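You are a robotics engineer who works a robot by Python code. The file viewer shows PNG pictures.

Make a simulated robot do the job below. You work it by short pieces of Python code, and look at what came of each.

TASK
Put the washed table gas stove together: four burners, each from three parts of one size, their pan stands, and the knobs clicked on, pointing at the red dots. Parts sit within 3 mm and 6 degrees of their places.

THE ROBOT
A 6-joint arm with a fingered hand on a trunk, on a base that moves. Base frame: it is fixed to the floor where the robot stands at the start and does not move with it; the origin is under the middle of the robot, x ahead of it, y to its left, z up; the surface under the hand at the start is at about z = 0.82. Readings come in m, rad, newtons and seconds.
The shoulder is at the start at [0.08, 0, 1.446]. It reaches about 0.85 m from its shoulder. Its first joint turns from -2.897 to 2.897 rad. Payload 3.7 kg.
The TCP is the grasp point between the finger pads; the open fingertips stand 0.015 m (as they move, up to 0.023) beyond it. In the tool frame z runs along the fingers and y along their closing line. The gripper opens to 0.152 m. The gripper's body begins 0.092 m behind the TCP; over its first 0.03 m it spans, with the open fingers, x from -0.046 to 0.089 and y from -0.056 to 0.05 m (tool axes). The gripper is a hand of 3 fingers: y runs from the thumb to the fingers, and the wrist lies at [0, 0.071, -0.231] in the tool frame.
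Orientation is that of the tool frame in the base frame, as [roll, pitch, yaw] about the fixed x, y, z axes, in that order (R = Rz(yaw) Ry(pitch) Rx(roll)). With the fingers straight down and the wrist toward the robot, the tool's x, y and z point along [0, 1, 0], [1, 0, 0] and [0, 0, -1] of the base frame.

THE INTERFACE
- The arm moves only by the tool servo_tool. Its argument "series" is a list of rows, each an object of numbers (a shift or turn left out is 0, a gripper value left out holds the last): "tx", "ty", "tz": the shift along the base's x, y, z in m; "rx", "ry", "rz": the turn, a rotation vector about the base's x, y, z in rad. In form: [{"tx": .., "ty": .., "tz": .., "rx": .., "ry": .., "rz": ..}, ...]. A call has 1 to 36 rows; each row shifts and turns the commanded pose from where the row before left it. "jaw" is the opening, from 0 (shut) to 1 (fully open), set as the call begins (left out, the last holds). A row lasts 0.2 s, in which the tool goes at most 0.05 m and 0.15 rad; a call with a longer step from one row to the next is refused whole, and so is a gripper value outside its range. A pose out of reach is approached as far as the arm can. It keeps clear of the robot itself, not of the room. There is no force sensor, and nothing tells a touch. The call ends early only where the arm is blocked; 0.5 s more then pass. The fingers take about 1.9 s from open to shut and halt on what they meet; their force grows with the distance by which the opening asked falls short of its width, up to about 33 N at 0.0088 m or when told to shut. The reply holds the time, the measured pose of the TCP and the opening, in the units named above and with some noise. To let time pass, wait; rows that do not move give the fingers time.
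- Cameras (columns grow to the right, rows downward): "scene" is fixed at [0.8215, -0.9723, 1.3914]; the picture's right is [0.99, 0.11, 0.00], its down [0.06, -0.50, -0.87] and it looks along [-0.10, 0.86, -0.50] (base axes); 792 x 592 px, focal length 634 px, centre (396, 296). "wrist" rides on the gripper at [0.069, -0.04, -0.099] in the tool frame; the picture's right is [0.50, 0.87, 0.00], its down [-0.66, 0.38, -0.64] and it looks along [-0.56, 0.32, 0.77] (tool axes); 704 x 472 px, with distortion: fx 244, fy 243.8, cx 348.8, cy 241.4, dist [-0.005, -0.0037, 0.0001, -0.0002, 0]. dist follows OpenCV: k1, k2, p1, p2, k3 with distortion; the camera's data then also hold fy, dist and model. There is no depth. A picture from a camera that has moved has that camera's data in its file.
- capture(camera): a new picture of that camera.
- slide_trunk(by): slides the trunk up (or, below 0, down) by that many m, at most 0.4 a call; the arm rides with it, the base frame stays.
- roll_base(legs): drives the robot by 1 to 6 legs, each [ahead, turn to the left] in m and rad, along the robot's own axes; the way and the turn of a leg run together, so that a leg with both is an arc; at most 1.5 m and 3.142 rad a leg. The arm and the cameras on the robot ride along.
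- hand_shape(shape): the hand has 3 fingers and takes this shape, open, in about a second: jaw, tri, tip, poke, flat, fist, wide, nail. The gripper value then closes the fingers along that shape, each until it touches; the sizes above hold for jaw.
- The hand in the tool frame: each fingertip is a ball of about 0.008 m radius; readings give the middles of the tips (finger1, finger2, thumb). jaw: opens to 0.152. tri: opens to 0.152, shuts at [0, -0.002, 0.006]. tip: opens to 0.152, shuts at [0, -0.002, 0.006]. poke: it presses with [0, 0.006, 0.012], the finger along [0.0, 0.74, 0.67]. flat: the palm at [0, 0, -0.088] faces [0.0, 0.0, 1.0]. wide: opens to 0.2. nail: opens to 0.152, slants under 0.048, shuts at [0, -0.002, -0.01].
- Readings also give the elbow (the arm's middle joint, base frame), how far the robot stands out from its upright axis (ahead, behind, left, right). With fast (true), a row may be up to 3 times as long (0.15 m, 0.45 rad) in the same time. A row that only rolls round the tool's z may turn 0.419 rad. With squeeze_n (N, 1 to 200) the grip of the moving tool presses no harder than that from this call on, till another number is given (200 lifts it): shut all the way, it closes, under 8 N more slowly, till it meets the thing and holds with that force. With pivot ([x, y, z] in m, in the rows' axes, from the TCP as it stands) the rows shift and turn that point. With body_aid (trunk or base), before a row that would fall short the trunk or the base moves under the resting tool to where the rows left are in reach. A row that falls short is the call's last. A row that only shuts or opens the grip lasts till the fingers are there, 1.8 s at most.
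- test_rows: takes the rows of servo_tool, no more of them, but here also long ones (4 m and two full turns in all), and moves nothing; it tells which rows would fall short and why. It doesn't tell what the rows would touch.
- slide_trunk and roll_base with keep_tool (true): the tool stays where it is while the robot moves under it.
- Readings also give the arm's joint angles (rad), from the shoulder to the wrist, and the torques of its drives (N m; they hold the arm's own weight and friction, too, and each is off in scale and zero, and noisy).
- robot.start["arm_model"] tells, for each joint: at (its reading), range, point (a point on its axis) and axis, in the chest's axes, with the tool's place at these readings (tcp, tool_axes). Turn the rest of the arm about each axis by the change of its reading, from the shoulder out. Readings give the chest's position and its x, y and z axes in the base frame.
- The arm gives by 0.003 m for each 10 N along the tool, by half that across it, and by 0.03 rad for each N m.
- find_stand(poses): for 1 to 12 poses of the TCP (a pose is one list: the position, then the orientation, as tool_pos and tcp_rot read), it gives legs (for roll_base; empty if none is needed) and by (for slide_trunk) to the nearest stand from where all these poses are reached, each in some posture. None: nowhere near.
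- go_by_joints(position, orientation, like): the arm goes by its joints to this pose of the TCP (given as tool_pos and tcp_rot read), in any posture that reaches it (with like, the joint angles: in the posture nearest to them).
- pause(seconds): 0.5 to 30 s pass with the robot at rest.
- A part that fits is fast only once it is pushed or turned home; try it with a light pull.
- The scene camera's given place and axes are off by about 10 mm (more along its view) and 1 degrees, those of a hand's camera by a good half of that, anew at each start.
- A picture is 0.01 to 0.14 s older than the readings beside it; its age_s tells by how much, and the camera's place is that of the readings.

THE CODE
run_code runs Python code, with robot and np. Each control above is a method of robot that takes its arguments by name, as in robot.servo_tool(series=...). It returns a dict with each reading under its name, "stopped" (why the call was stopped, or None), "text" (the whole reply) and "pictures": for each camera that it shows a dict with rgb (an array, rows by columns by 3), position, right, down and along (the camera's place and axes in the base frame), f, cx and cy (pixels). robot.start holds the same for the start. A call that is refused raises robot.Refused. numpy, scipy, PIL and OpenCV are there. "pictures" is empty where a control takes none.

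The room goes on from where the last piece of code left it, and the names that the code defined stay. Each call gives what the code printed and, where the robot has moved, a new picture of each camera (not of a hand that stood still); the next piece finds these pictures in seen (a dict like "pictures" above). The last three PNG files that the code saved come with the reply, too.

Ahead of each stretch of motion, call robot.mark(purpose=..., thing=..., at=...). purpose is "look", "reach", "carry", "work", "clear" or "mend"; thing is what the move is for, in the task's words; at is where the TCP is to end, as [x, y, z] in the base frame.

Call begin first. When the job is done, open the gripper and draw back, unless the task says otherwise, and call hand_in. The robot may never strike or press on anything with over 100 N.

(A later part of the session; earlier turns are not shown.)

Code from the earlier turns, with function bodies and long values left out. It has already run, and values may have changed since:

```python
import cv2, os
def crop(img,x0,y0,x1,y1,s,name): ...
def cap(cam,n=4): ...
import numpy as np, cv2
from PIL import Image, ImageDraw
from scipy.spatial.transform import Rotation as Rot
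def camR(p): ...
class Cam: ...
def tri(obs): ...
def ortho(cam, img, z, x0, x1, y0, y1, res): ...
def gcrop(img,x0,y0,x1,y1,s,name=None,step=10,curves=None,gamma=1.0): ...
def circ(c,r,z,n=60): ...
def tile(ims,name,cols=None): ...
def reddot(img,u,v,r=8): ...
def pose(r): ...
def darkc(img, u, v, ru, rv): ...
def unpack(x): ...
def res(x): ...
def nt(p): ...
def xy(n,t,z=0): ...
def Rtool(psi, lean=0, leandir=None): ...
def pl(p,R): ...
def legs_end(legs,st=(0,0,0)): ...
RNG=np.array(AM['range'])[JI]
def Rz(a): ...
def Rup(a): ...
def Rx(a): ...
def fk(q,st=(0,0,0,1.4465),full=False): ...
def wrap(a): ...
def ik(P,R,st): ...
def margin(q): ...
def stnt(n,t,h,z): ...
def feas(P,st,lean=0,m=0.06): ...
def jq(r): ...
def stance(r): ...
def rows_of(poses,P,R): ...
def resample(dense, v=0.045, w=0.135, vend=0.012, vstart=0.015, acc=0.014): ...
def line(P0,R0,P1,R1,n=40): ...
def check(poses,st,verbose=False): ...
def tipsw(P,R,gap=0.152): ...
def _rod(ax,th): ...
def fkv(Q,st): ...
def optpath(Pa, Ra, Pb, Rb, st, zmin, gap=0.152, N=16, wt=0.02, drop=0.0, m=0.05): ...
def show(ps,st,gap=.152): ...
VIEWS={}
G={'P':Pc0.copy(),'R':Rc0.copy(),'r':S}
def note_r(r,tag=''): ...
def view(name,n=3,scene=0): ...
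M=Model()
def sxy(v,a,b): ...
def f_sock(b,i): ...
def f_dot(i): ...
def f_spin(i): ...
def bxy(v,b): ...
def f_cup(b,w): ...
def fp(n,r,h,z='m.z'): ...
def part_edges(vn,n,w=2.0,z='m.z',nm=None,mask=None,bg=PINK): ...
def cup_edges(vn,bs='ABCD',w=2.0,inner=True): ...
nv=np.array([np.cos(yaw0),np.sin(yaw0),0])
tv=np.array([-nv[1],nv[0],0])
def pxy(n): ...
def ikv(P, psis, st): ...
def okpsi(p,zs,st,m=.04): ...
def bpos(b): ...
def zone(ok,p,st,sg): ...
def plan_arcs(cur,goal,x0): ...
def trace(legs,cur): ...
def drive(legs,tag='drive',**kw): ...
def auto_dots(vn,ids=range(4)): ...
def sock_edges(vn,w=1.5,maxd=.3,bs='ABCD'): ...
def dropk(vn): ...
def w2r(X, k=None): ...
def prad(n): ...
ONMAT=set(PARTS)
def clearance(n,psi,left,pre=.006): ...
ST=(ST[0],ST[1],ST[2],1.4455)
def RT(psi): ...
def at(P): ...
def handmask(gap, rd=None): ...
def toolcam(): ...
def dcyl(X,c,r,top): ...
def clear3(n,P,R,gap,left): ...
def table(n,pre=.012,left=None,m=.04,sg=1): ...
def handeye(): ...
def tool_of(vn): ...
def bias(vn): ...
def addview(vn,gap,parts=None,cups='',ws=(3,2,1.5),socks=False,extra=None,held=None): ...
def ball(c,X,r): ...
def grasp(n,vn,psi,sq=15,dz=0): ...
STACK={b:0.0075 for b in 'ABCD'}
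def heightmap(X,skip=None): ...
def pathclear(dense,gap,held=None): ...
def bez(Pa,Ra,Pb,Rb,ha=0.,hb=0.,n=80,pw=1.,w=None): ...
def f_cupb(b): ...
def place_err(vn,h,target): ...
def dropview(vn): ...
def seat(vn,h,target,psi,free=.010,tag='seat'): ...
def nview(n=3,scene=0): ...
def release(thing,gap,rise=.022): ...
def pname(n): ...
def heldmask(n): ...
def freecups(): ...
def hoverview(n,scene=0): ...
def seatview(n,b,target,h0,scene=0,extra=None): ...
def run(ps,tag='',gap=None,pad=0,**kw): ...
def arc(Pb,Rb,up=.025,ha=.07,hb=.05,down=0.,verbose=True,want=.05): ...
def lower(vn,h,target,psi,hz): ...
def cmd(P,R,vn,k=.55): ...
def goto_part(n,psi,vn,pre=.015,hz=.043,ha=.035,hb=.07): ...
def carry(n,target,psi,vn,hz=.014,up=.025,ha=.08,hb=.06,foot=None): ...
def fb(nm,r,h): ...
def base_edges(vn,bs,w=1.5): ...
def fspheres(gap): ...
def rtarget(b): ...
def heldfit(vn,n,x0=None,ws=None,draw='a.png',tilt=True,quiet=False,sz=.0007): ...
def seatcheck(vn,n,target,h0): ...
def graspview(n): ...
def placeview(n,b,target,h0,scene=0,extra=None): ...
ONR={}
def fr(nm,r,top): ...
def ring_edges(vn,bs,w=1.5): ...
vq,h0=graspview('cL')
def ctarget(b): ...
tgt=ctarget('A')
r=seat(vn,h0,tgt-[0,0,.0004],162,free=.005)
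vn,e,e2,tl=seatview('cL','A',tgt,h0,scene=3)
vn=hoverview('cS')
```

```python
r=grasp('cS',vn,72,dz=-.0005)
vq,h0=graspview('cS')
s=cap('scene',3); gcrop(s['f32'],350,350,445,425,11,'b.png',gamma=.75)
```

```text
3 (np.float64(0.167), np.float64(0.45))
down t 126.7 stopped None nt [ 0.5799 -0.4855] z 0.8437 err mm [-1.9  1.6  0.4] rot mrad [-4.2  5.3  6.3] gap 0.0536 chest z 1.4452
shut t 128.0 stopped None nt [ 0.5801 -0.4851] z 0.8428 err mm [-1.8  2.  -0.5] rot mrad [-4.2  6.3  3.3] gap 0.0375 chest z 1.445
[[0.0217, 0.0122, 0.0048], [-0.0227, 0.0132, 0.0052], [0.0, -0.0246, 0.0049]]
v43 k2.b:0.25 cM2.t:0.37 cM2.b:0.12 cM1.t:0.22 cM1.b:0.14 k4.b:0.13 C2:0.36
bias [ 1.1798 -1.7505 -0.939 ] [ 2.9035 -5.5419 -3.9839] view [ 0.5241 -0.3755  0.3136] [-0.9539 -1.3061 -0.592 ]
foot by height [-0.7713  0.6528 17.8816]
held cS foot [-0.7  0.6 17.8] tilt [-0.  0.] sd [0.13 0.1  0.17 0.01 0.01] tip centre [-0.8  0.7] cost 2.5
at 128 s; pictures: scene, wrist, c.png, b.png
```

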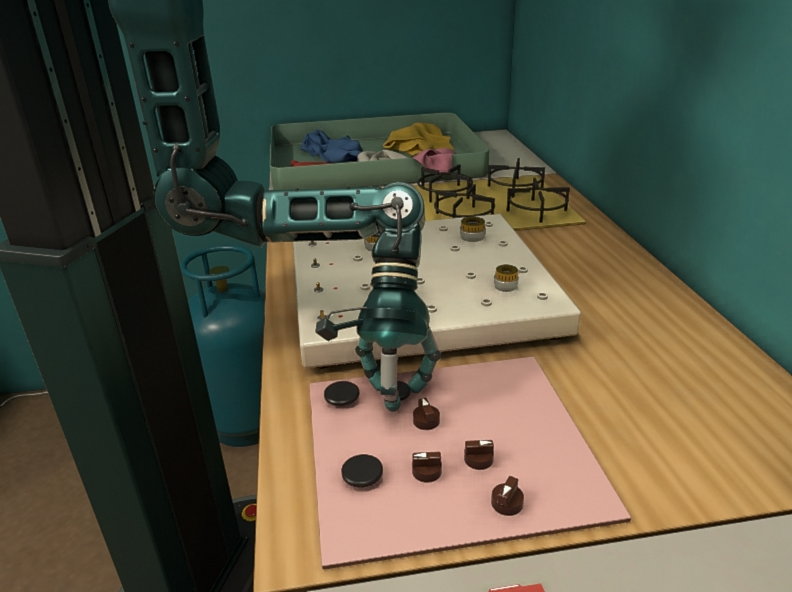

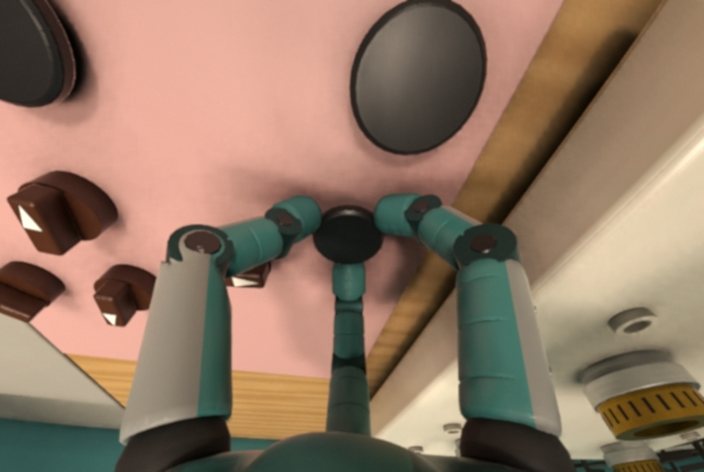

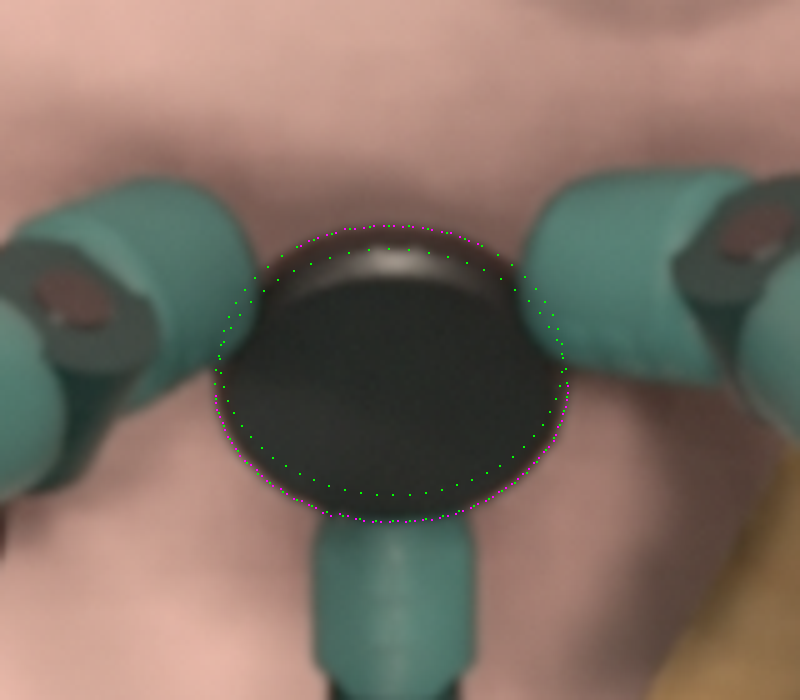

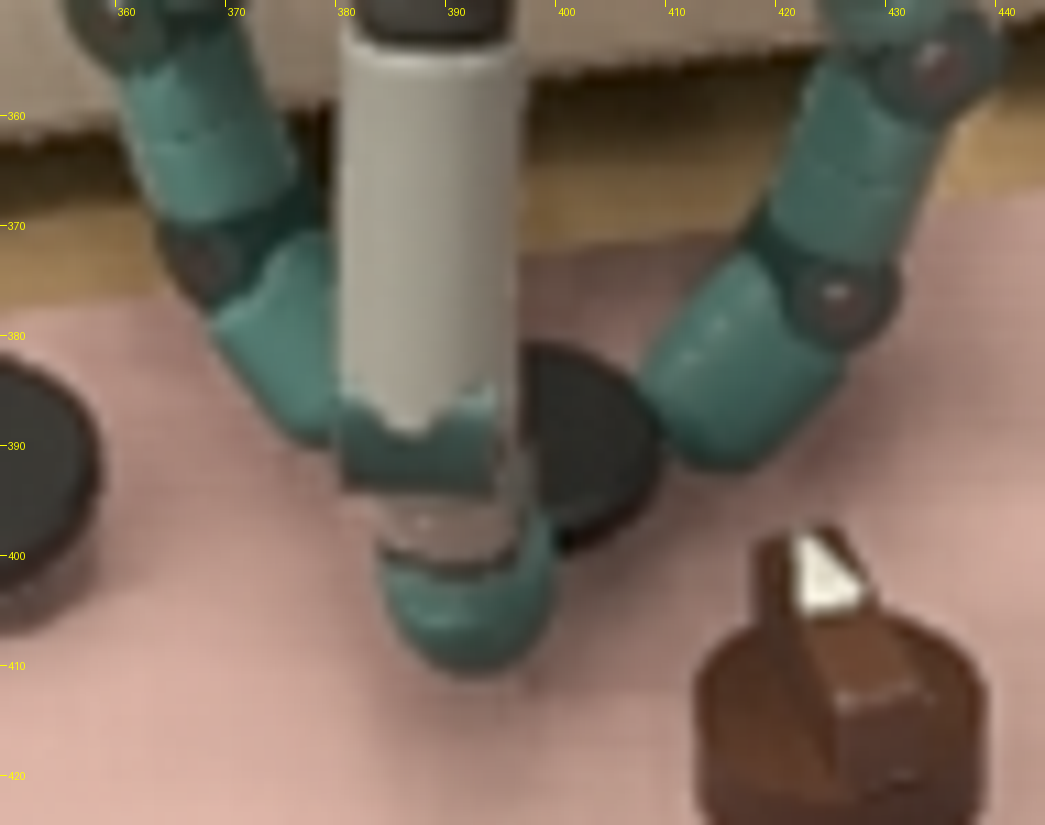

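```python
def liftcheck(n,tgt,h0):
    robot.mark(purpose='carry',thing=pname(n),at=at(tgt+[0,0,h0[0][2]]))
    P_=G['P'].copy(); r=run([(P_+[0,0,z],G['R'].copy()) for z in (.004,.012,.02)],'lift'); print(r['fingertips'])
    vl=nview(2); h1=heldfit(vl,n,h0[0],draw='c.png',sz=.002,tilt=False,ws=(3,2,1.5))
    assert np.linalg.norm(h1[0]-h0[0])<.002 and r['finger_gap']>2*prad(n)-.008
    os.remove('c.png'); return heldfit(vl,n,h0[0],draw=None,sz=.0002,tilt=False,ws=(3,2,1.5))
tgt=ctarget('D')
h0=liftcheck('cS',tgt,h0)
carry('cS',tgt,120,vq,up=.02,ha=.10,hb=.05,hz=.011,foot=h0[0][2])
vn,h=placeview('cS','D',tgt,h0)
```

```text
lift t 129.1 stopped None nt [ 0.5802 -0.4851] z 0.8640 err mm [-1.7  2.   0.7] rot mrad [-6.2  6.4  3.3] gap 0.037 chest z 1.4451
[[0.021, 0.0121, 0.0042], [-0.0227, 0.0132, 0.0052], [0.0, -0.0246, 0.0049]]
held cS foot [-0.72  0.74 17.64] tilt [-0. -0.] sd [0.19 0.13 0.28 0.01 0.01] tip centre [-1.2  0.4] cost 2.1
held cS foot [-0.79  0.78 17.75] tilt [-0.  0.] sd [0.13 0.1  0.17 0.01 0.01] tip centre [-1.2  0.4] cost 2.2
margin 0.089 D 0.504 pw 1.0 bulge 0
clear [19. 28. 37. 50. 63. 75. 85. 92. 76. 57. 56. 60. 62. 64. 64. 61. 40. 33. 29. 24. 19. 12.  5.]
carry t 131.8 stopped None nt [ 0.7954 -0.308 ] z 0.9337 err mm [1.5 1.2 1.2] rot mrad [-5.2 -2.7  0.6] gap 0.037 chest z 1.4451
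[[0.021, 0.0121, 0.0042], [-0.0227, 0.0132, 0.0052], [0.0, -0.0246, 0.0049]]
v45 C1:0.24 D2:0.24 D3:0.12
bias [-0.5082 -2.0552 -2.6306] [ 4.8068  2.4012 -0.9794] view [ 0.6972 -1.2926  0.3146] [-1.057   0.3168 -0.0293]
held cS foot [-1.28  0.78 18.03] tilt [ 0.3 -1.4] sd [0.32 0.19 0.37 0.6  0.56] tip centre [-1.2  0.4] cost 8.5
held cS foot [-1.85  1.08 18.54] tilt [ 0. -0.] sd [0.21 0.14 0.31 0.01 0.01] tip centre [-1.2  0.4] cost 13.2
err mm [ 0.9374  2.1443 11.4133]
at 132 s; pictures: scene, wrist, b.png, a.png
```

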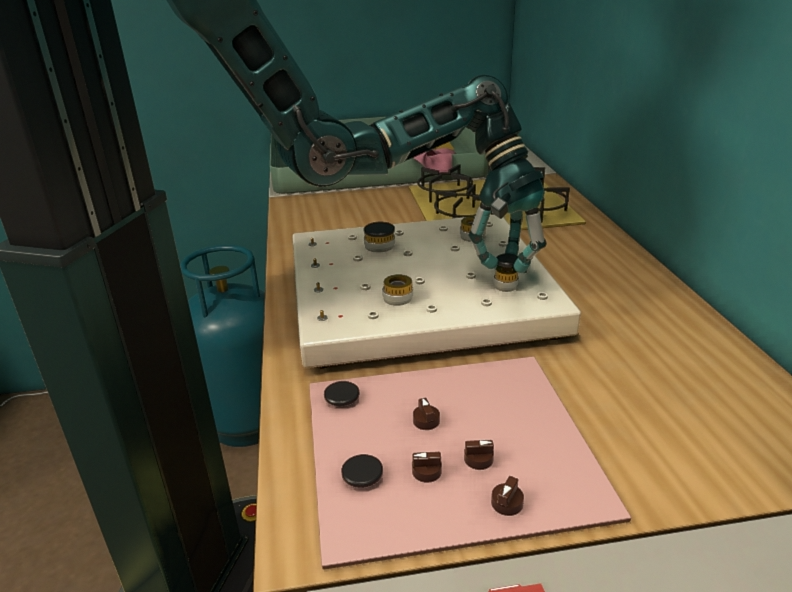

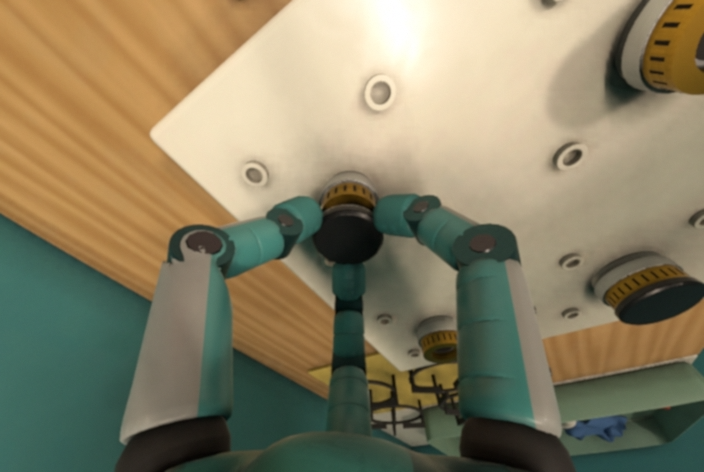

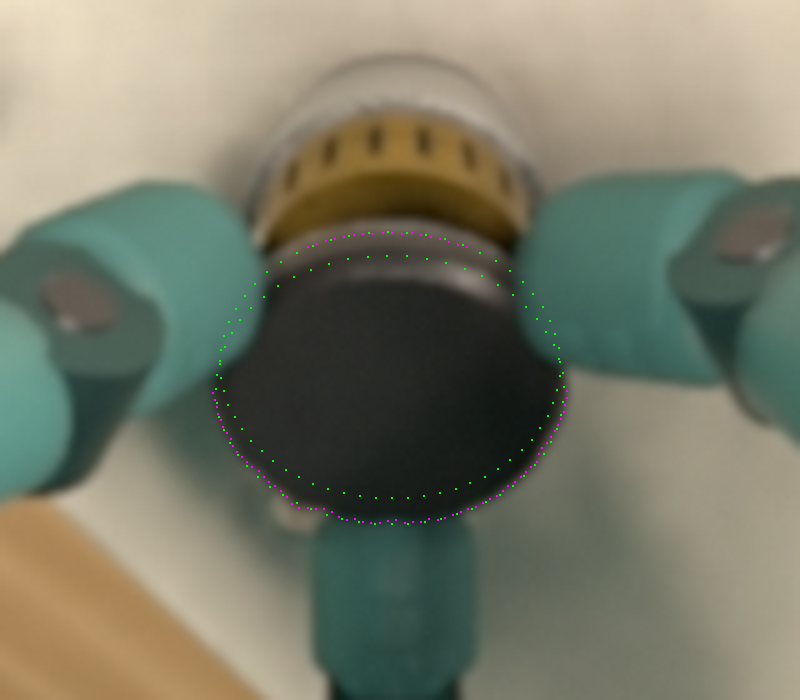

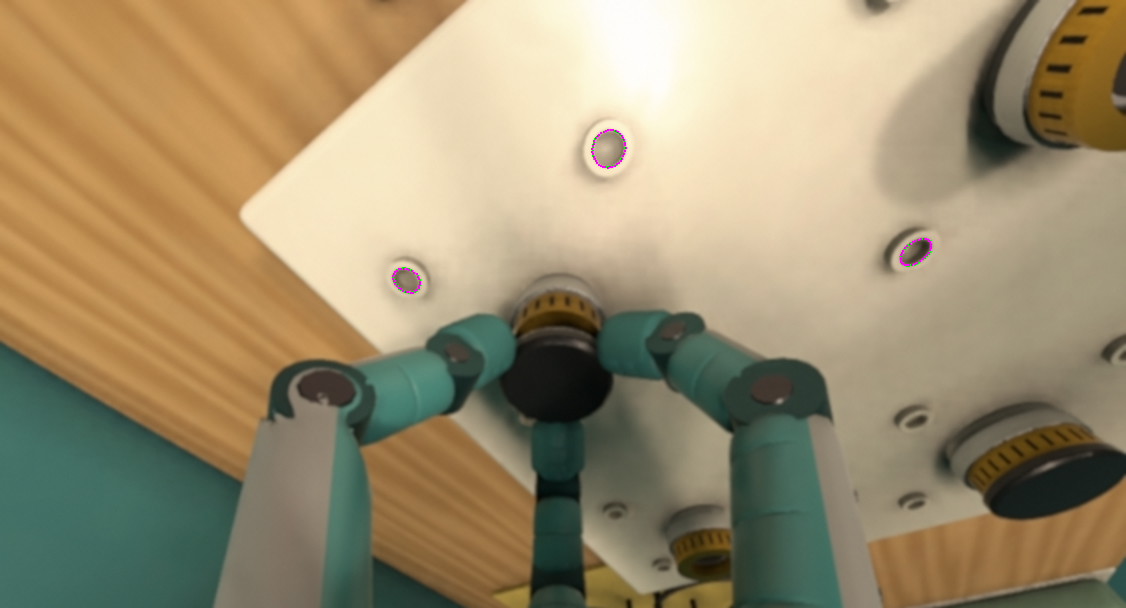

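```python
print(place_err(vn,h0,tgt)*1e3)
r=seat(vn,h0,tgt-[0,0,.0004],120,free=.007); print(r['fingertips'])
vn,e,e2,tl=seatview('cS','D',tgt,h0,scene=3); e3=place_err(vn,h0,tgt); print(e3*1e3)
gcrop(VIEWS[vn]['scene']['f32'],470,240,545,300,10,'c.png')
assert np.hypot(*e3[:2])<.002 and abs(e2[2])<.0015 and tl<3
release('small burner cap',2*prad('cS')+.015,rise=.024); STACK['D']=.039
goto_part('cM2',92,vn,ha=.03,hb=.10)
vn=hoverview('cM2')
```

```text
[ 0.4315  1.1688 12.2075]
3 (np.float64(0.431), np.float64(0.512)) move [  0.2127  -0.4905 -11.782 ]
seat t 132.9 stopped None nt [ 0.7943 -0.309 ] z 0.9221 err mm [0.4 0.4 1.4] rot mrad [-5.  -4.2 -0.7] gap 0.037 chest z 1.4451
[[0.021, 0.0121, 0.0042], [-0.0227, 0.0132, 0.0052], [0.0, -0.0246, 0.0049]]
v46 C1:0.17 D1:0.31 D2:0.15 D3:0.21
bias [-0.2504 -0.7773 -1.7912] [5.1651 1.3776 0.5971] view [-1.1084 -0.1236  1.4407] [-0.0136  1.6374  0.7664]
held cS foot [-1.17  0.83 18.  ] tilt [-0.  -0.8] sd [0.3  0.19 0.35 0.61 0.54] tip centre [-1.2  0.4] cost 7.5
held cS foot [-1.56  1.01 18.39] tilt [ 0. -0.] sd [0.2  0.14 0.29 0.01 0.01] tip centre [-1.2  0.4] cost 8.5
SEATED err mm [ 0.5935 -0.2714 -0.6701] tilt 1.0 | level fit [ 0.7253  0.1356 -1.0569]
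[ 0.3674 -0.583  -0.4129]
release t 135.3 stopped None nt [ 0.7945 -0.3088] z 0.9456 err mm [0.6 0.7 0.9] rot mrad [-5.  -4.2 -0.7] gap 0.0551 chest z 1.4451
[[0.0307, 0.0178, 0.0058], [-0.0301, 0.0173, 0.0061], [-0.0005, -0.035, 0.0061]]
margin 0.142 D 0.498 pw 1.0 bulge 0
clear [ 15.  19.  17.  20.  23.  24.  48.  59.  58.  60. 100. 106.  72.  96.  60.  57.  63.  53.  40.  34.]
hover t 138.4 stopped None nt [ 0.5163 -0.6262] z 0.8685 err mm [-0.2 -0.3  0.7] rot mrad [-0.6 -1.1 -1.6] gap 0.0653 chest z 1.4451
[[0.0343, 0.0204, 0.0065], [-0.0359, 0.0198, 0.0062], [-0.0003, -0.0408, 0.0065]]
v47 k2.b:0.12 cM2.t:0.25 cM2.b:0.24 k1.b:0.13 k3.b:0.14
bias [-0.957  -0.6878 -2.1807] [ 3.4115 -2.8625  2.4018] view [0.3681 0.4382 0.5078] [-1.4831  2.382  -1.6943]
offset [-1.4142  0.4022]
at 138 s; pictures: scene, wrist, b.png, c.png, a.png
```

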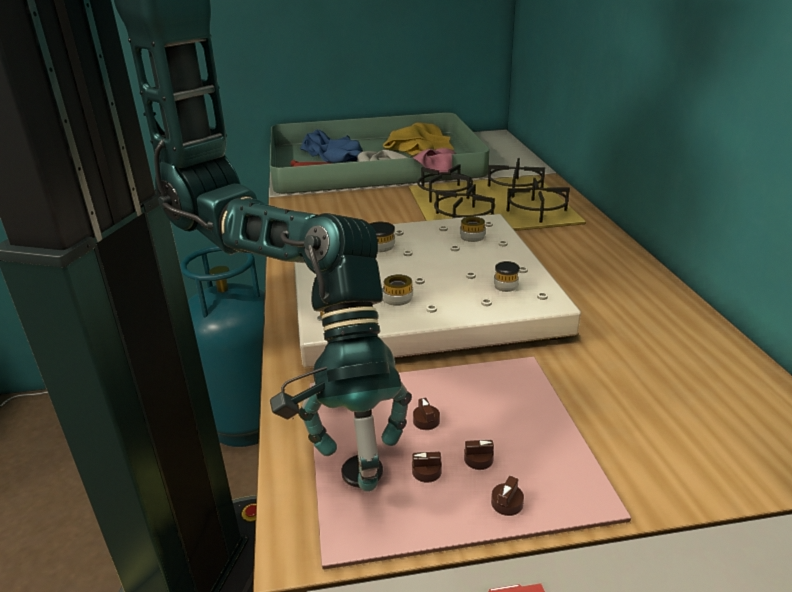

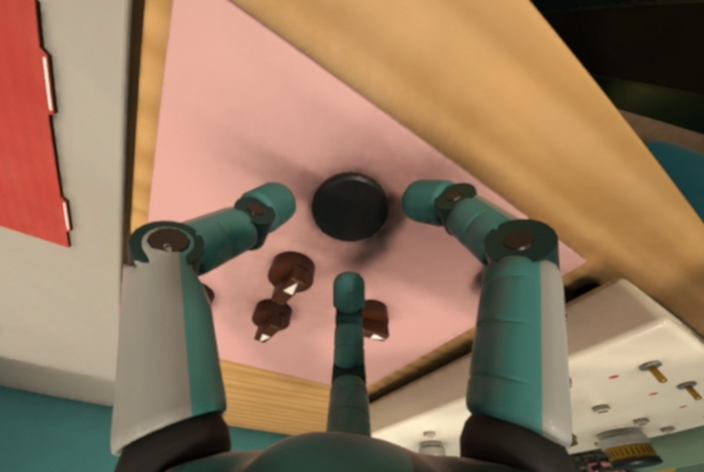

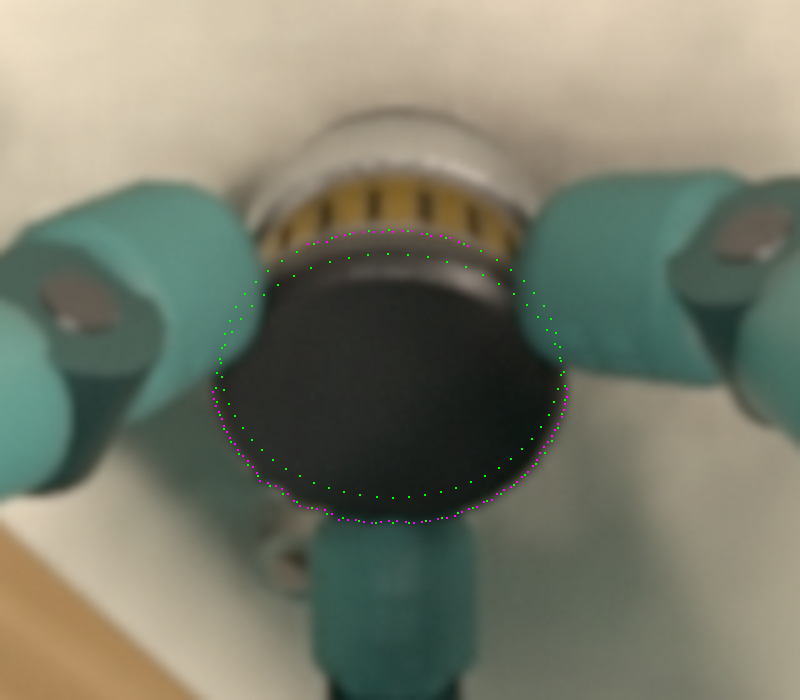

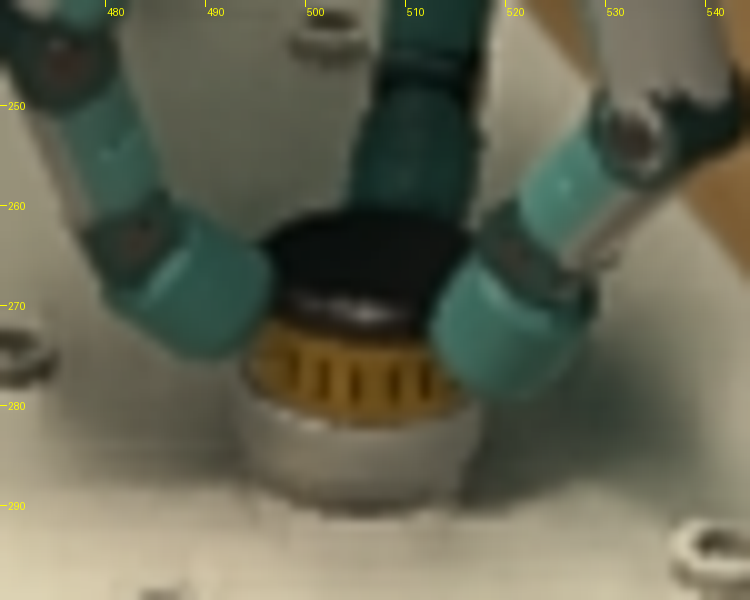

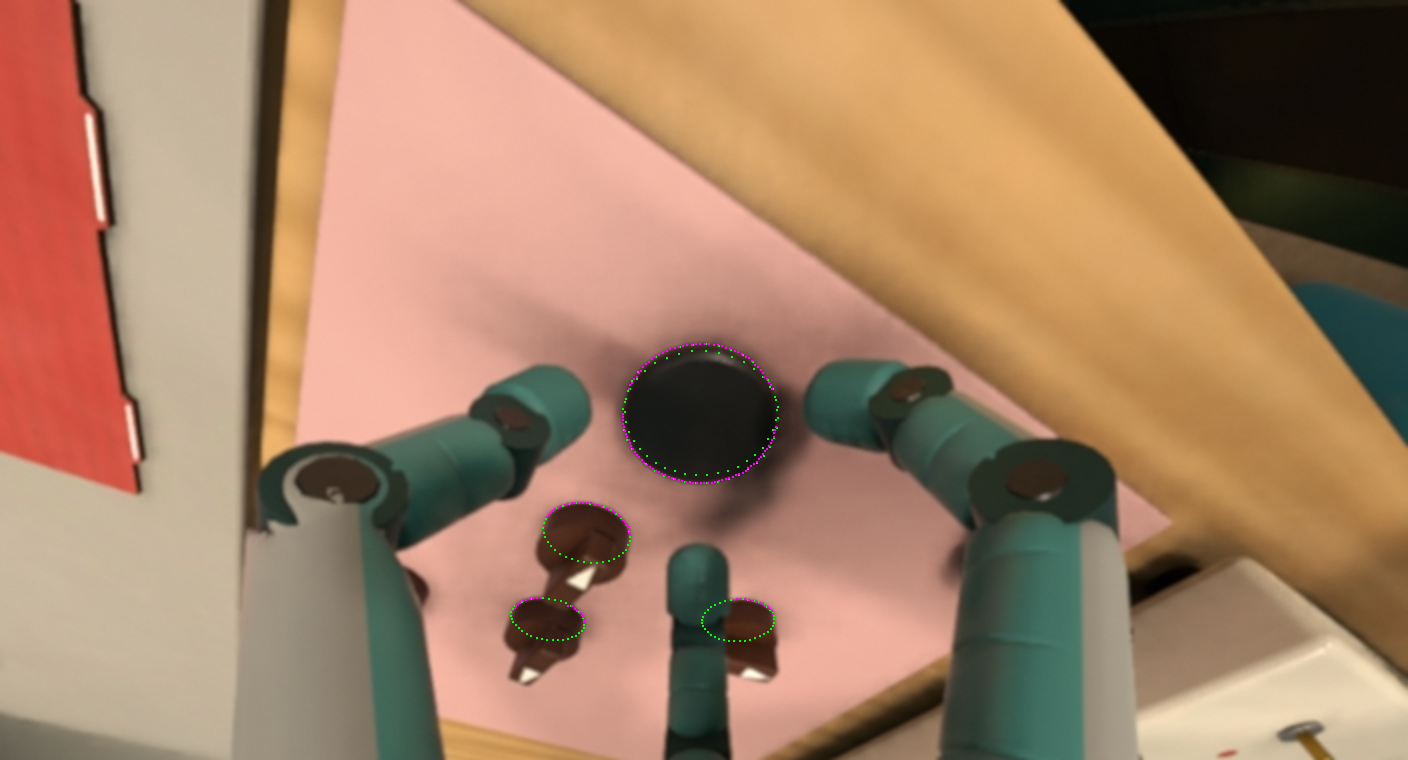

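```python
for w in (2,1.5):
    for q,bs in (('v39','B'),('v40','B'),('v41','B'),('v45','BC'),('v46','BC'),('v42','C'),('v43','C')): ring_edges(q,bs,w)
    M.solve(3)
for b in 'BC': print(b,((pxy(ONR[b])-bpos(b))*1e3).round(1),round(M.v[ONR[b]+'.z']*1e3,1),M.sd[ONR[b]+'.x']*1e3,M.sd[ONR[b]+'.z']*1e3)
def ctarget(b): return bpos(b)+.55*(pxy(ONR[b])-bpos(b))+[0,0,M.v['s.z']+M.v['b.top']+.0003+M.v['r.h']-.0045]
r=grasp('cM2',vn,92,dz=-.0002)
assert .042<r['finger_gap']<.0495
vq,h0=graspview('cM2'); os.remove('c.png')
tgt=ctarget('B')
carry('cM2',tgt,135,vq,up=.025,ha=.13,hb=.06,hz=.011,foot=h0[0][2])
vn,h=placeview('cM2','B',tgt,h0); print(place_err(vn,h0,tgt)*1e3)
```

```text
B [-0.1  1.   0. ] 0.1 0.30583613310087215 0.22590999099747852
C [ 1.3 -0.3  0. ] -0.0 0.288517684670996 0.15507261670809472
3 (np.float64(0.151), np.float64(0.447))
down t 139.3 stopped None nt [ 0.5155 -0.6251] z 0.8432 err mm [-0.8  0.4  0.9] rot mrad [-2.9  0.3 -1.5] gap 0.0653 chest z 1.4451
shut t 140.8 stopped None nt [ 0.5154 -0.6252] z 0.8430 err mm [-0.9  0.3  0.7] rot mrad [-1.8  0.7 -1.5] gap 0.0461 chest z 1.4451
[[0.0279, 0.0159, 0.0049], [-0.0259, 0.0144, 0.0057], [-0.0007, -0.0289, 0.0058]]
v48 k2.b:0.12 k1.b:0.12 k3.b:0.14
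bias [-1.1533 -1.1505 -1.812 ] [ 4.2719 -1.646   0.5453] view [-0.7312  0.3064 -0.3094] [-0.1164  1.5175  0.6834]
foot by height [ 1.3862  1.2972 18.0651]
held cM2 foot [ 0.37  0.81 18.76] tilt [0. 0.] sd [0.17 0.11 0.25 0.01 0.01] tip centre [1.4 1.3] cost 13.3
margin 0.096 D 0.568 pw 1.0 bulge 0
clear [ -3.   9.  20.  37.  54.  69.  83.  94. 104.  94.  68.  66.  69.  52.  65.  71.  68.  65.  35.  29.  22.  14.   5.]
carry t 144.9 stopped None nt [ 0.7944 -0.1062] z 0.9332 err mm [-1.   1.  -0.5] rot mrad [-2.7 -2.4 -3.3] gap 0.0458 chest z 1.4451
[[0.0262, 0.015, 0.0049], [-0.0259, 0.0144, 0.0057], [-0.0007, -0.0289, 0.0058]]
v49 A3:0.13 B2:0.13 B3:0.11
bias [-0.6523 -2.1042  0.391 ] [2.942  1.6204 3.7629] view [-0.2485  0.2386 -0.445 ] [0.1825 0.3358 0.3365]
held cM2 foot [ 0.25  0.87 18.8 ] tilt [-0.2 -0.5] sd [0.21 0.14 0.25 0.52 0.42] tip centre [0.3 0.7] cost 6.2
held cM2 foot [ 0.16  0.9  18.85] tilt [ 0. -0.] sd [0.11 0.1  0.15 0.01 0.01] tip centre [0.3 0.7] cost 6.7
err mm [1.4545 1.6937 9.0499]
[1.4386 1.466  9.1457]
at 145 s; pictures: scene, wrist, b.png, a.png
```

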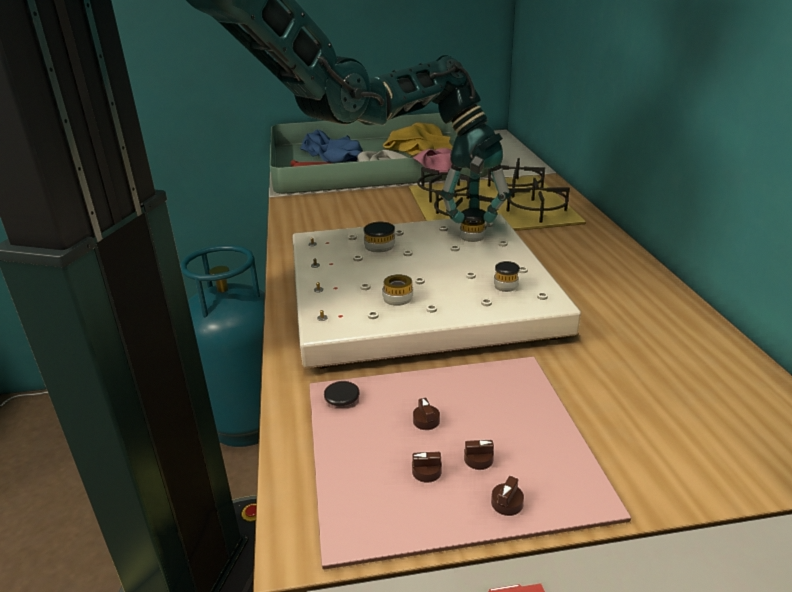

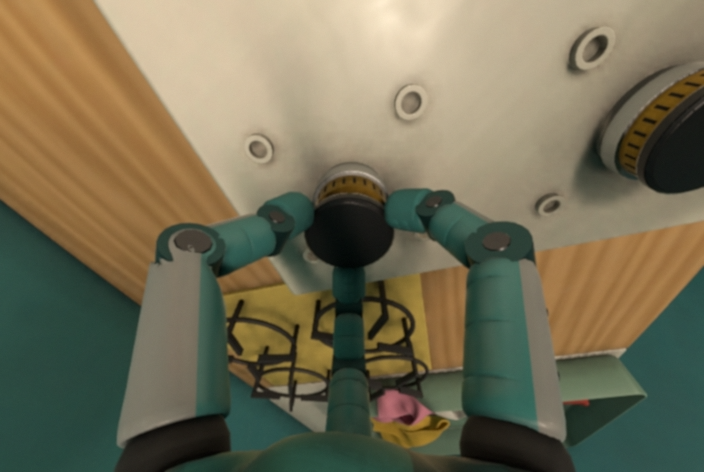

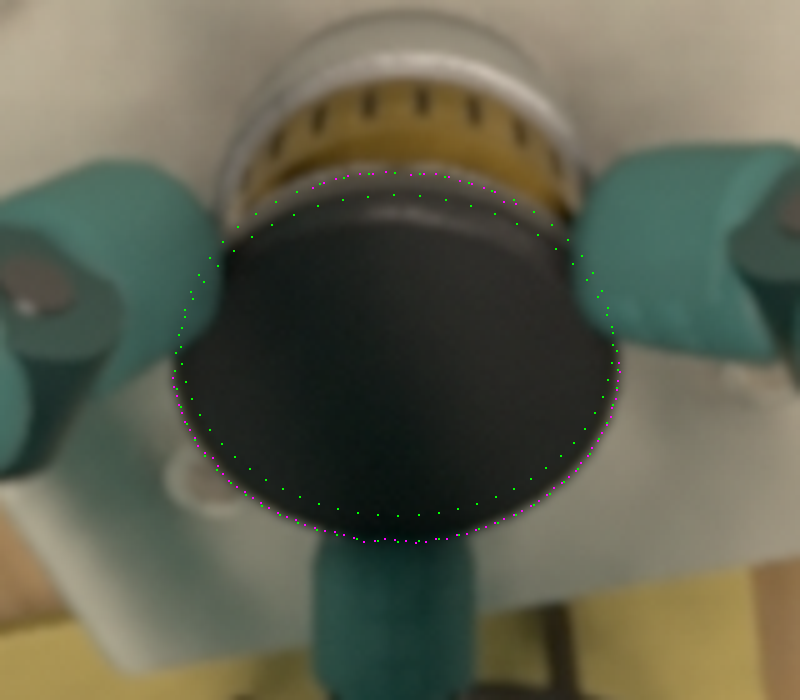

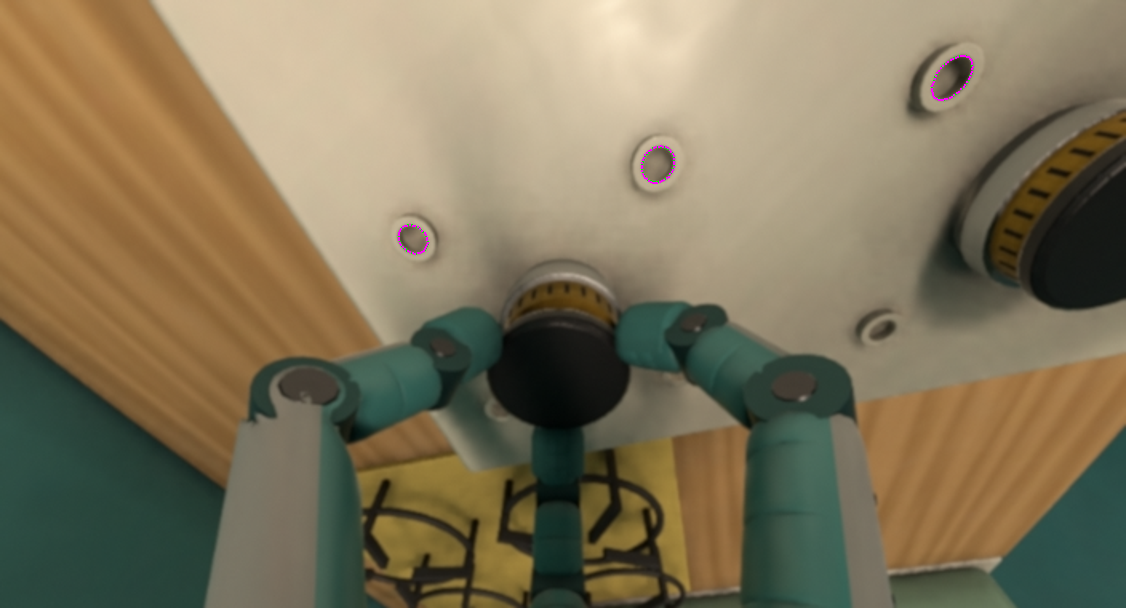

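```python
r=seat(vn,h0,tgt-[0,0,.0004],135,free=.007); print(r['fingertips'])
vn,e,e2,tl=seatview('cM2','B',tgt,h0,scene=0); e3=place_err(vn,h0,tgt); print(e3*1e3)
cS=M.cam('sc'); c14=M.cam('v14')
print('stove side',nt(cS.onz(np.array([[303,346.5],[340,343.]]),M.v['s.z']-.003)),nt(cS.onz(np.array([[303,366.3]]),M.v['s.z']-.043)),nt(pxy('cM1')))
Image.fromarray(ortho(c14,VIEWS['v14']['rgb'],M.v['s.z']-.002,.52,.72,-.33,-.17,.00025)).save('a.png')
im=Image.open('a.png'); d=ImageDraw.Draw(im)
for t_ in (-.411,):
    a,b=[xy(n_,t_) for n_ in (.44,.65)]; d.line([(a[0]-.52)/.00025,(-.17-a[1])/.00025,(b[0]-.52)/.00025,(-.17-b[1])/.00025],fill=(0,255,0))
im.save('a.png')
for a in (68,70,72,74,76): print(a,ik(pxy('cM1')+[0,0,.845],RT(a),ST)[0][0].round(3),clear3('cM1',pxy('cM1')+[0,0,.845],RT(a),.061,ONMAT))
```

```text
2 (np.float64(0.511), np.float64(0.573)) move [ -1.2077  -0.9796 -10.7128]
seat t 145.8 stopped None nt [ 0.7939 -0.1055] z 0.9226 err mm [-0.5  2.4 -0.4] rot mrad [-2.8 -2.3 -4.8] gap 0.0459 chest z 1.4451
[[0.0262, 0.015, 0.0049], [-0.0259, 0.0144, 0.0057], [-0.0007, -0.0289, 0.0058]]
v50 A3:0.13 B1:0.24 B2:0.11 B3:0.12
bias [-0.3179 -1.3063 -0.4597] [3.8754 1.3375 5.0128] view [-0.7388 -1.014   0.1529] [ 0.3364  0.5034 -0.0956]
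held cM2 foot [ 0.31  0.86 18.79] tilt [ 0.1 -0. ] sd [0.21 0.14 0.25 0.48 0.41] tip centre [0.3 0.7] cost 5.3
held cM2 foot [ 0.28  0.89 18.81] tilt [ 0. -0.] sd [0.13 0.1  0.19 0.01 0.01] tip centre [0.3 0.7] cost 5.5
SEATED err mm [-0.1258 -0.2488 -0.7462] tilt 0.2 | level fit [-0.1299 -0.2067 -0.7702]
[-0.1071 -0.326  -0.7162]
stove side [[ 0.46   -0.4095]
 [ 0.5131 -0.4117]] [[ 0.4562 -0.4021]] [ 0.506  -0.4744]
68 [-0.179 -0.337  1.903 -0.693 -1.656 -1.462] (np.float64(0.004445973048621283), 'stove')
70 [-0.181 -0.345  1.908 -0.695 -1.633 -1.486] (np.float64(0.00564602636394081), 'stove')
72 [-0.182 -0.352  1.913 -0.697 -1.609 -1.51 ] (np.float64(0.006918506451931077), 'stove')
74 [-0.183 -0.359  1.918 -0.698 -1.586 -1.535] (np.float64(0.008260232430184086), 'stove')
76 [-0.183 -0.366  1.922 -0.698 -1.561 -1.56 ] (np.float64(0.009668036029451467), 'stove')
at 146 s; pictures: scene, wrist, b.png, a.png
```

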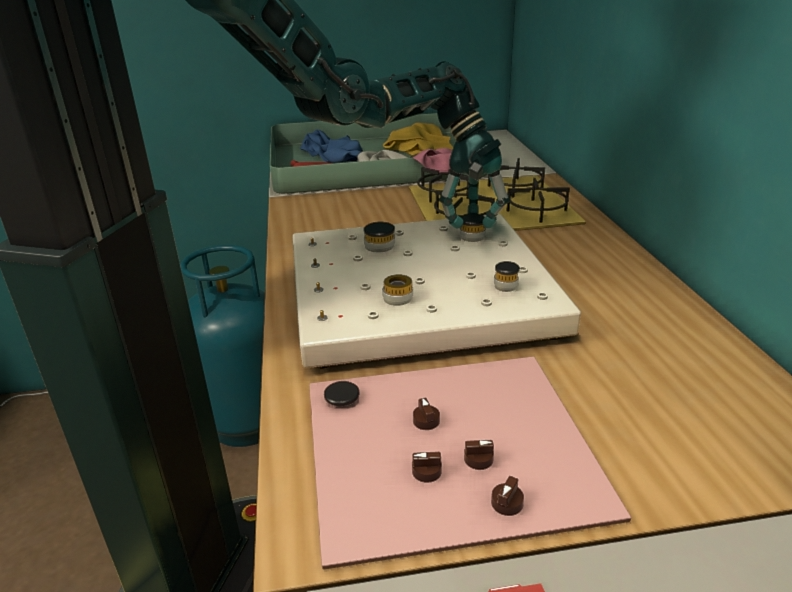

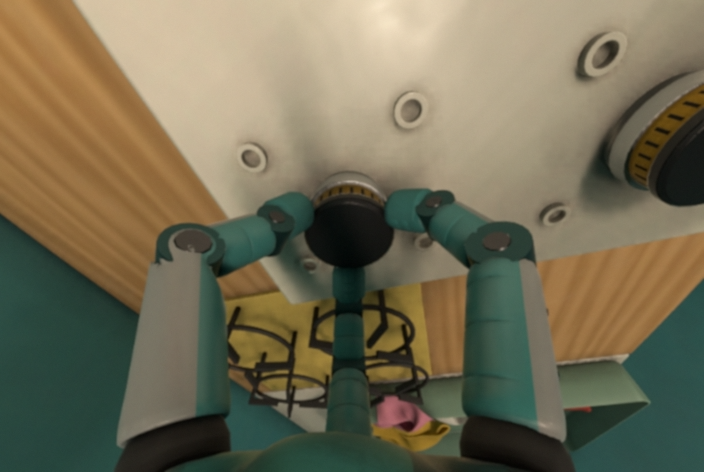

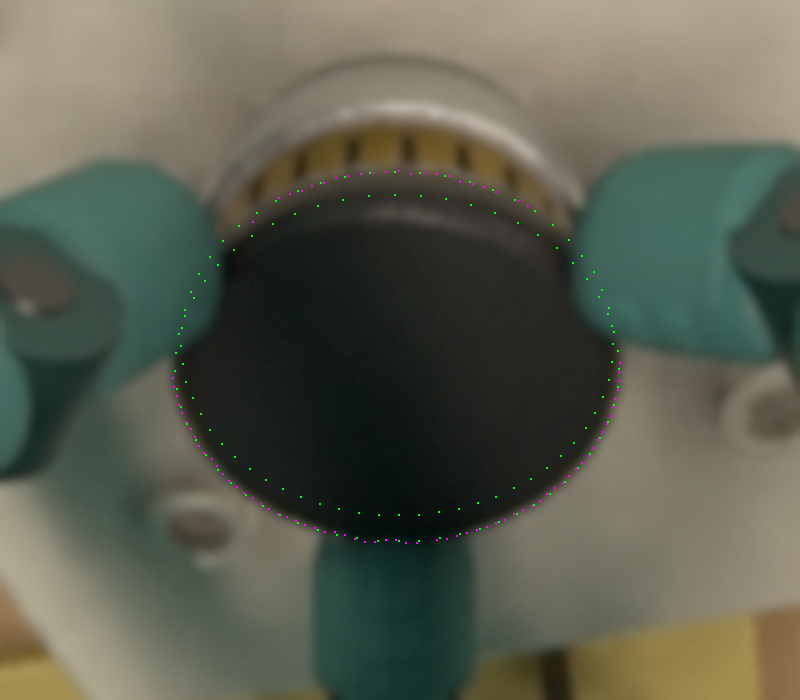

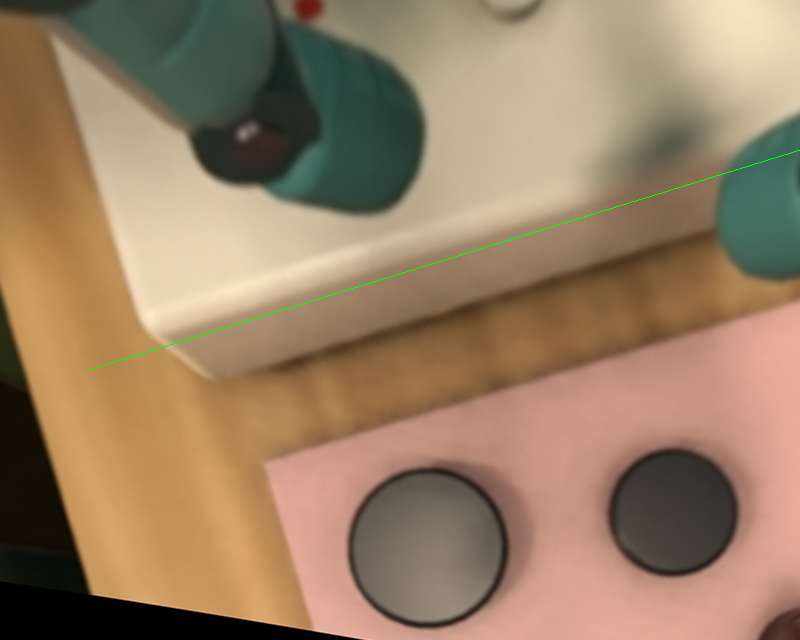

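```python
release('medium burner cap',2*prad('cM2')+.014,rise=.024); STACK['B']=.039
RNG[1,0]=-.368
Ph,Rh=cmd(pxy('cM1')+[0,0,M.v['m.z']+.043],RT(70),vn,0); Pa,Ra=G['P'],G['R']
f=np.linspace(0,1,100)[:,None]; C=[Pa,Pa+[0,0,.03]-.12*tv-.03*nv,Ph+[0,0,.13]+.035*nv-.04*tv,Ph+[0,0,.02]]
pp=(1-f)**3*C[0]+3*f*(1-f)**2*C[1]+3*f*f*(1-f)*C[2]+f**3*C[3]
s=np.r_[0,np.cumsum(np.linalg.norm(np.diff(pp,axis=0),axis=1))]; s/=s[-1]; w=Rot.from_matrix(Rh@Ra.T).as_rotvec()
dense=[(pp[i],Rot.from_rotvec(w*s[i]).as_matrix()@Ra) for i in range(100)]+line(pp[-1],Rh,Ph,Rh,6)[1:]
ps=resample(dense,vend=.006); show(ps,ST); cl=pathclear(dense,.062); print((cl*1e3).round()[::4])
print(robot.test_rows(series=rows_of(ps,G['P'],G['R']))['text'][:200])
```

```text
release t 148.3 stopped None nt [ 0.7921 -0.1076] z 0.9478 err mm [-1.6 -0.1  0.8] rot mrad [-2.8 -2.3 -4.8] gap 0.063 chest z 1.4451
[[0.0338, 0.0203, 0.0052], [-0.0343, 0.0192, 0.0056], [0.0, -0.0411, 0.0062]]
[ 0.7874 -0.1282] z 0.952 tip 0.936 tilt 0.2 psi 132 D 0.547 (array([-1.07,  0.58,  1.14, -0.69, -1.62, -1.74]), np.float64(0.39))
[ 0.774 -0.16 ] z 0.958 tip 0.942 tilt 0.2 psi 128 D 0.523 (array([-1.03,  0.49,  1.31, -0.7 , -1.71, -1.76]), np.float64(0.29))
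[ 0.754  -0.1988] z 0.963 tip 0.948 tilt 0.2 psi 122 D 0.493 (array([-0.98,  0.4 ,  1.49, -0.72, -1.81, -1.78]), np.float64(0.2))
[ 0.7316 -0.2368] z 0.967 tip 0.952 tilt 0.2 psi 117 D 0.464 (array([-0.93,  0.31,  1.65, -0.74, -1.89, -1.8 ]), np.float64(0.12))
[ 0.7077 -0.274 ] z 0.970 tip 0.955 tilt 0.2 psi 111 D 0.436 (array([-0.87,  0.22,  1.79, -0.76, -1.95, -1.81]), np.float64(0.06))
[ 0.6824 -0.3103] z 0.971 tip 0.956 tilt 0.2 psi 106 D 0.410 (array([-0.8 ,  0.14,  1.91, -0.77, -2.  , -1.82]), np.float64(0.01))
[ 0.656  -0.3458] z 0.970 tip 0.955 tilt 0.2 psi 100 D 0.387 (array([-0.72,  0.05,  2.02, -0.78, -2.02, -1.82]), np.float64(-0.01))
[ 0.6284 -0.3803] z 0.967 tip 0.952 tilt 0.3 psi 94 D 0.367 (array([-0.63, -0.03,  2.1 , -0.78, -2.02, -1.82]), np.float64(-0.02))
[ 0.5996 -0.4134] z 0.962 tip 0.946 tilt 0.3 psi 89 D 0.352 (array([-0.51, -0.11,  2.16, -0.77, -2.  , -1.82]), np.float64(0.01))
[ 0.5695 -0.4441] z 0.952 tip 0.936 tilt 0.3 psi 83 D 0.344 (array([-0.38, -0.19,  2.2 , -0.76, -1.95, -1.81]), np.float64(0.06))
[ 0.5383 -0.4697] z 0.934 tip 0.919 tilt 0.3 psi 78 D 0.345 (array([-0.24, -0.27,  2.19, -0.73, -1.86, -1.78]), np.float64(0.1))
[ 0.513  -0.4795] z 0.906 tip 0.890 tilt 0.3 psi 73 D 0.360 (array([-0.16, -0.33,  2.13, -0.71, -1.77, -1.69]), np.float64(0.03))
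[ 0.5052 -0.4758] z 0.881 tip 0.866 tilt 0.3 psi 70 D 0.378 (array([-0.17, -0.35,  2.05, -0.7 , -1.73, -1.58]), np.float64(0.01))
[ 0.5052 -0.4758] z 0.868 tip 0.853 tilt 0.3 psi 70 D 0.390 (array([-0.17, -0.35,  2.  , -0.7 , -1.69, -1.55]), np.float64(0.01))
[17. 15. 19. 22. 31. 62. 64. 66. 68. 69. 49. 44. 43. 60. 66. 63. 60. 55. 56. 67. 83. 78. 63. 58. 46. 40. 24.]
would fall short: row 8 (row 8: joint 5 at its end (1 is at the shoulder); short by 0.043 m and 0.105 rad; another posture of the arm reaches the last pose; with body_aid the robot looks for a place f
at 148 s; pictures: scene, wrist
```

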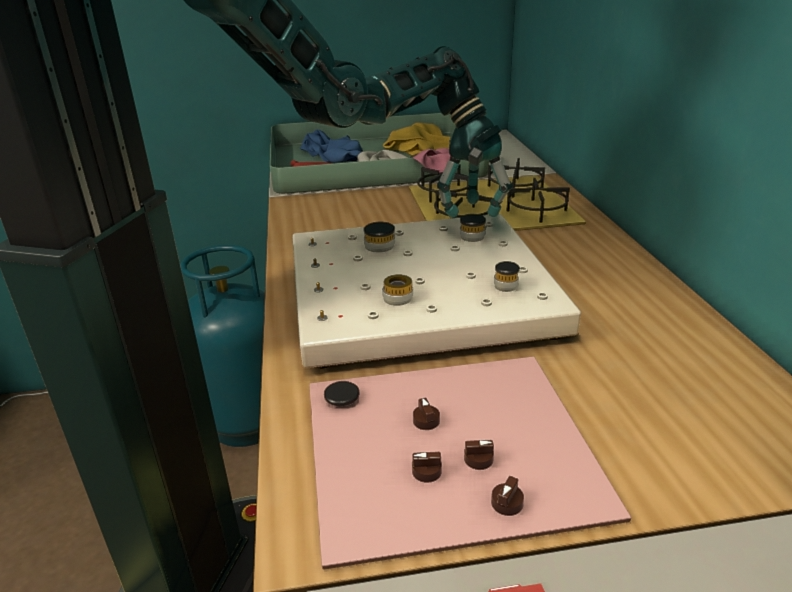

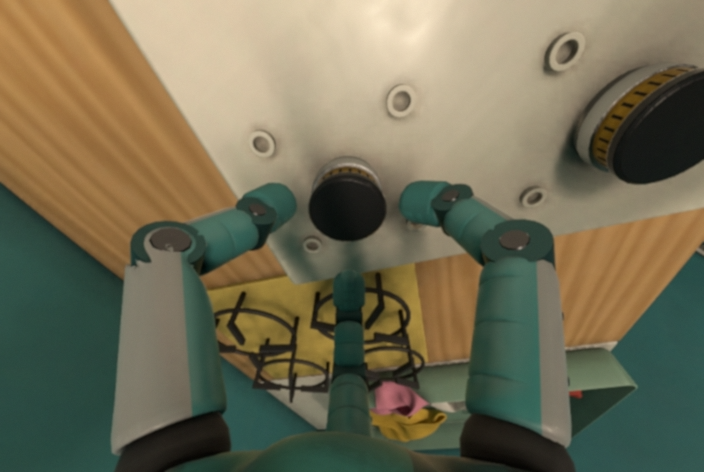

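```python
vS1=nview(4); addview(vS1,.063,parts=[],socks=True)
best=None
for h1 in (.0,.01,.02):
  for h2 in (.09,.11):
    for pw in (1,1.2,1.4):
        C=[Pa,Pa+[0,0,h1]-.12*tv-.03*nv,Ph+[0,0,h2]+.035*nv-.04*tv,Ph+[0,0,.02]]
        pp=(1-f)**3*C[0]+3*f*(1-f)**2*C[1]+3*f*f*(1-f)*C[2]+f**3*C[3]
        s=np.r_[0,np.cumsum(np.linalg.norm(np.diff(pp,axis=0),axis=1))]; s/=s[-1]; s=np.clip(s/.95,0,1)**pw
        dense=[(pp[i],Rot.from_rotvec(w*s[i]).as_matrix()@Ra) for i in range(100)]+line(pp[-1],Rh,Ph,Rh,6)[1:]
        Q=np.array([ik(p,R,ST)[0][0] for p,R in dense[::2]]); cl=pathclear(dense[::2],.062)
        sc=min(Q[:,4].min()+2.007,.1)+min(cl[8:].min(),.025)*2+(Q[:,1].min()+.35)*3
        if best is None or sc>best[0]: best=(sc,dense,h1,h2,pw,Q[:,4].min(),Q[:,1].min(),cl.min(),cl[8:].min())
print(best[2:]); ps=resample(best[1],vend=.006)
robot.mark(purpose='reach',thing='medium burner cap',at=at(Ph-[0,0,.025]))
r=run(ps,'hover')
vn=hoverview('cM1')
```

```text
v51 A3:0.12 B1:0.36 B2:0.12 B3:0.11
bias [ 0.767  -1.2483 -0.8276] [4.0682 0.4866 4.2388] view [ 0.7032 -0.0592  0.4288] [ 0.48   -1.3656  0.9172]
(0.01, 0.09, 1.4, np.float64(-1.9258850750784322), np.float64(-0.3546567265870052), np.float64(0.012328727760871905), np.float64(0.020685581825704125))
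hover t 151.4 stopped None nt [ 0.5052 -0.4771] z 0.8675 err mm [ 0.4 -1.3 -0.5] rot mrad [-3.1 -3.1  3.1] gap 0.0633 chest z 1.4456
v52 d2:0.01 k1.b:0.13 cM1.t:0.13 cM1.b:0.26 k4.b:0.13
bias [-0.9888  0.803  -0.7667] [ 1.7361 -0.1222 -3.5276] view [-0.4343  0.4399  1.1787] [ 1.4021  1.0174 -0.2585]
offset [-0.5909  2.3599]
at 151 s; pictures: scene, wrist, a.png
```

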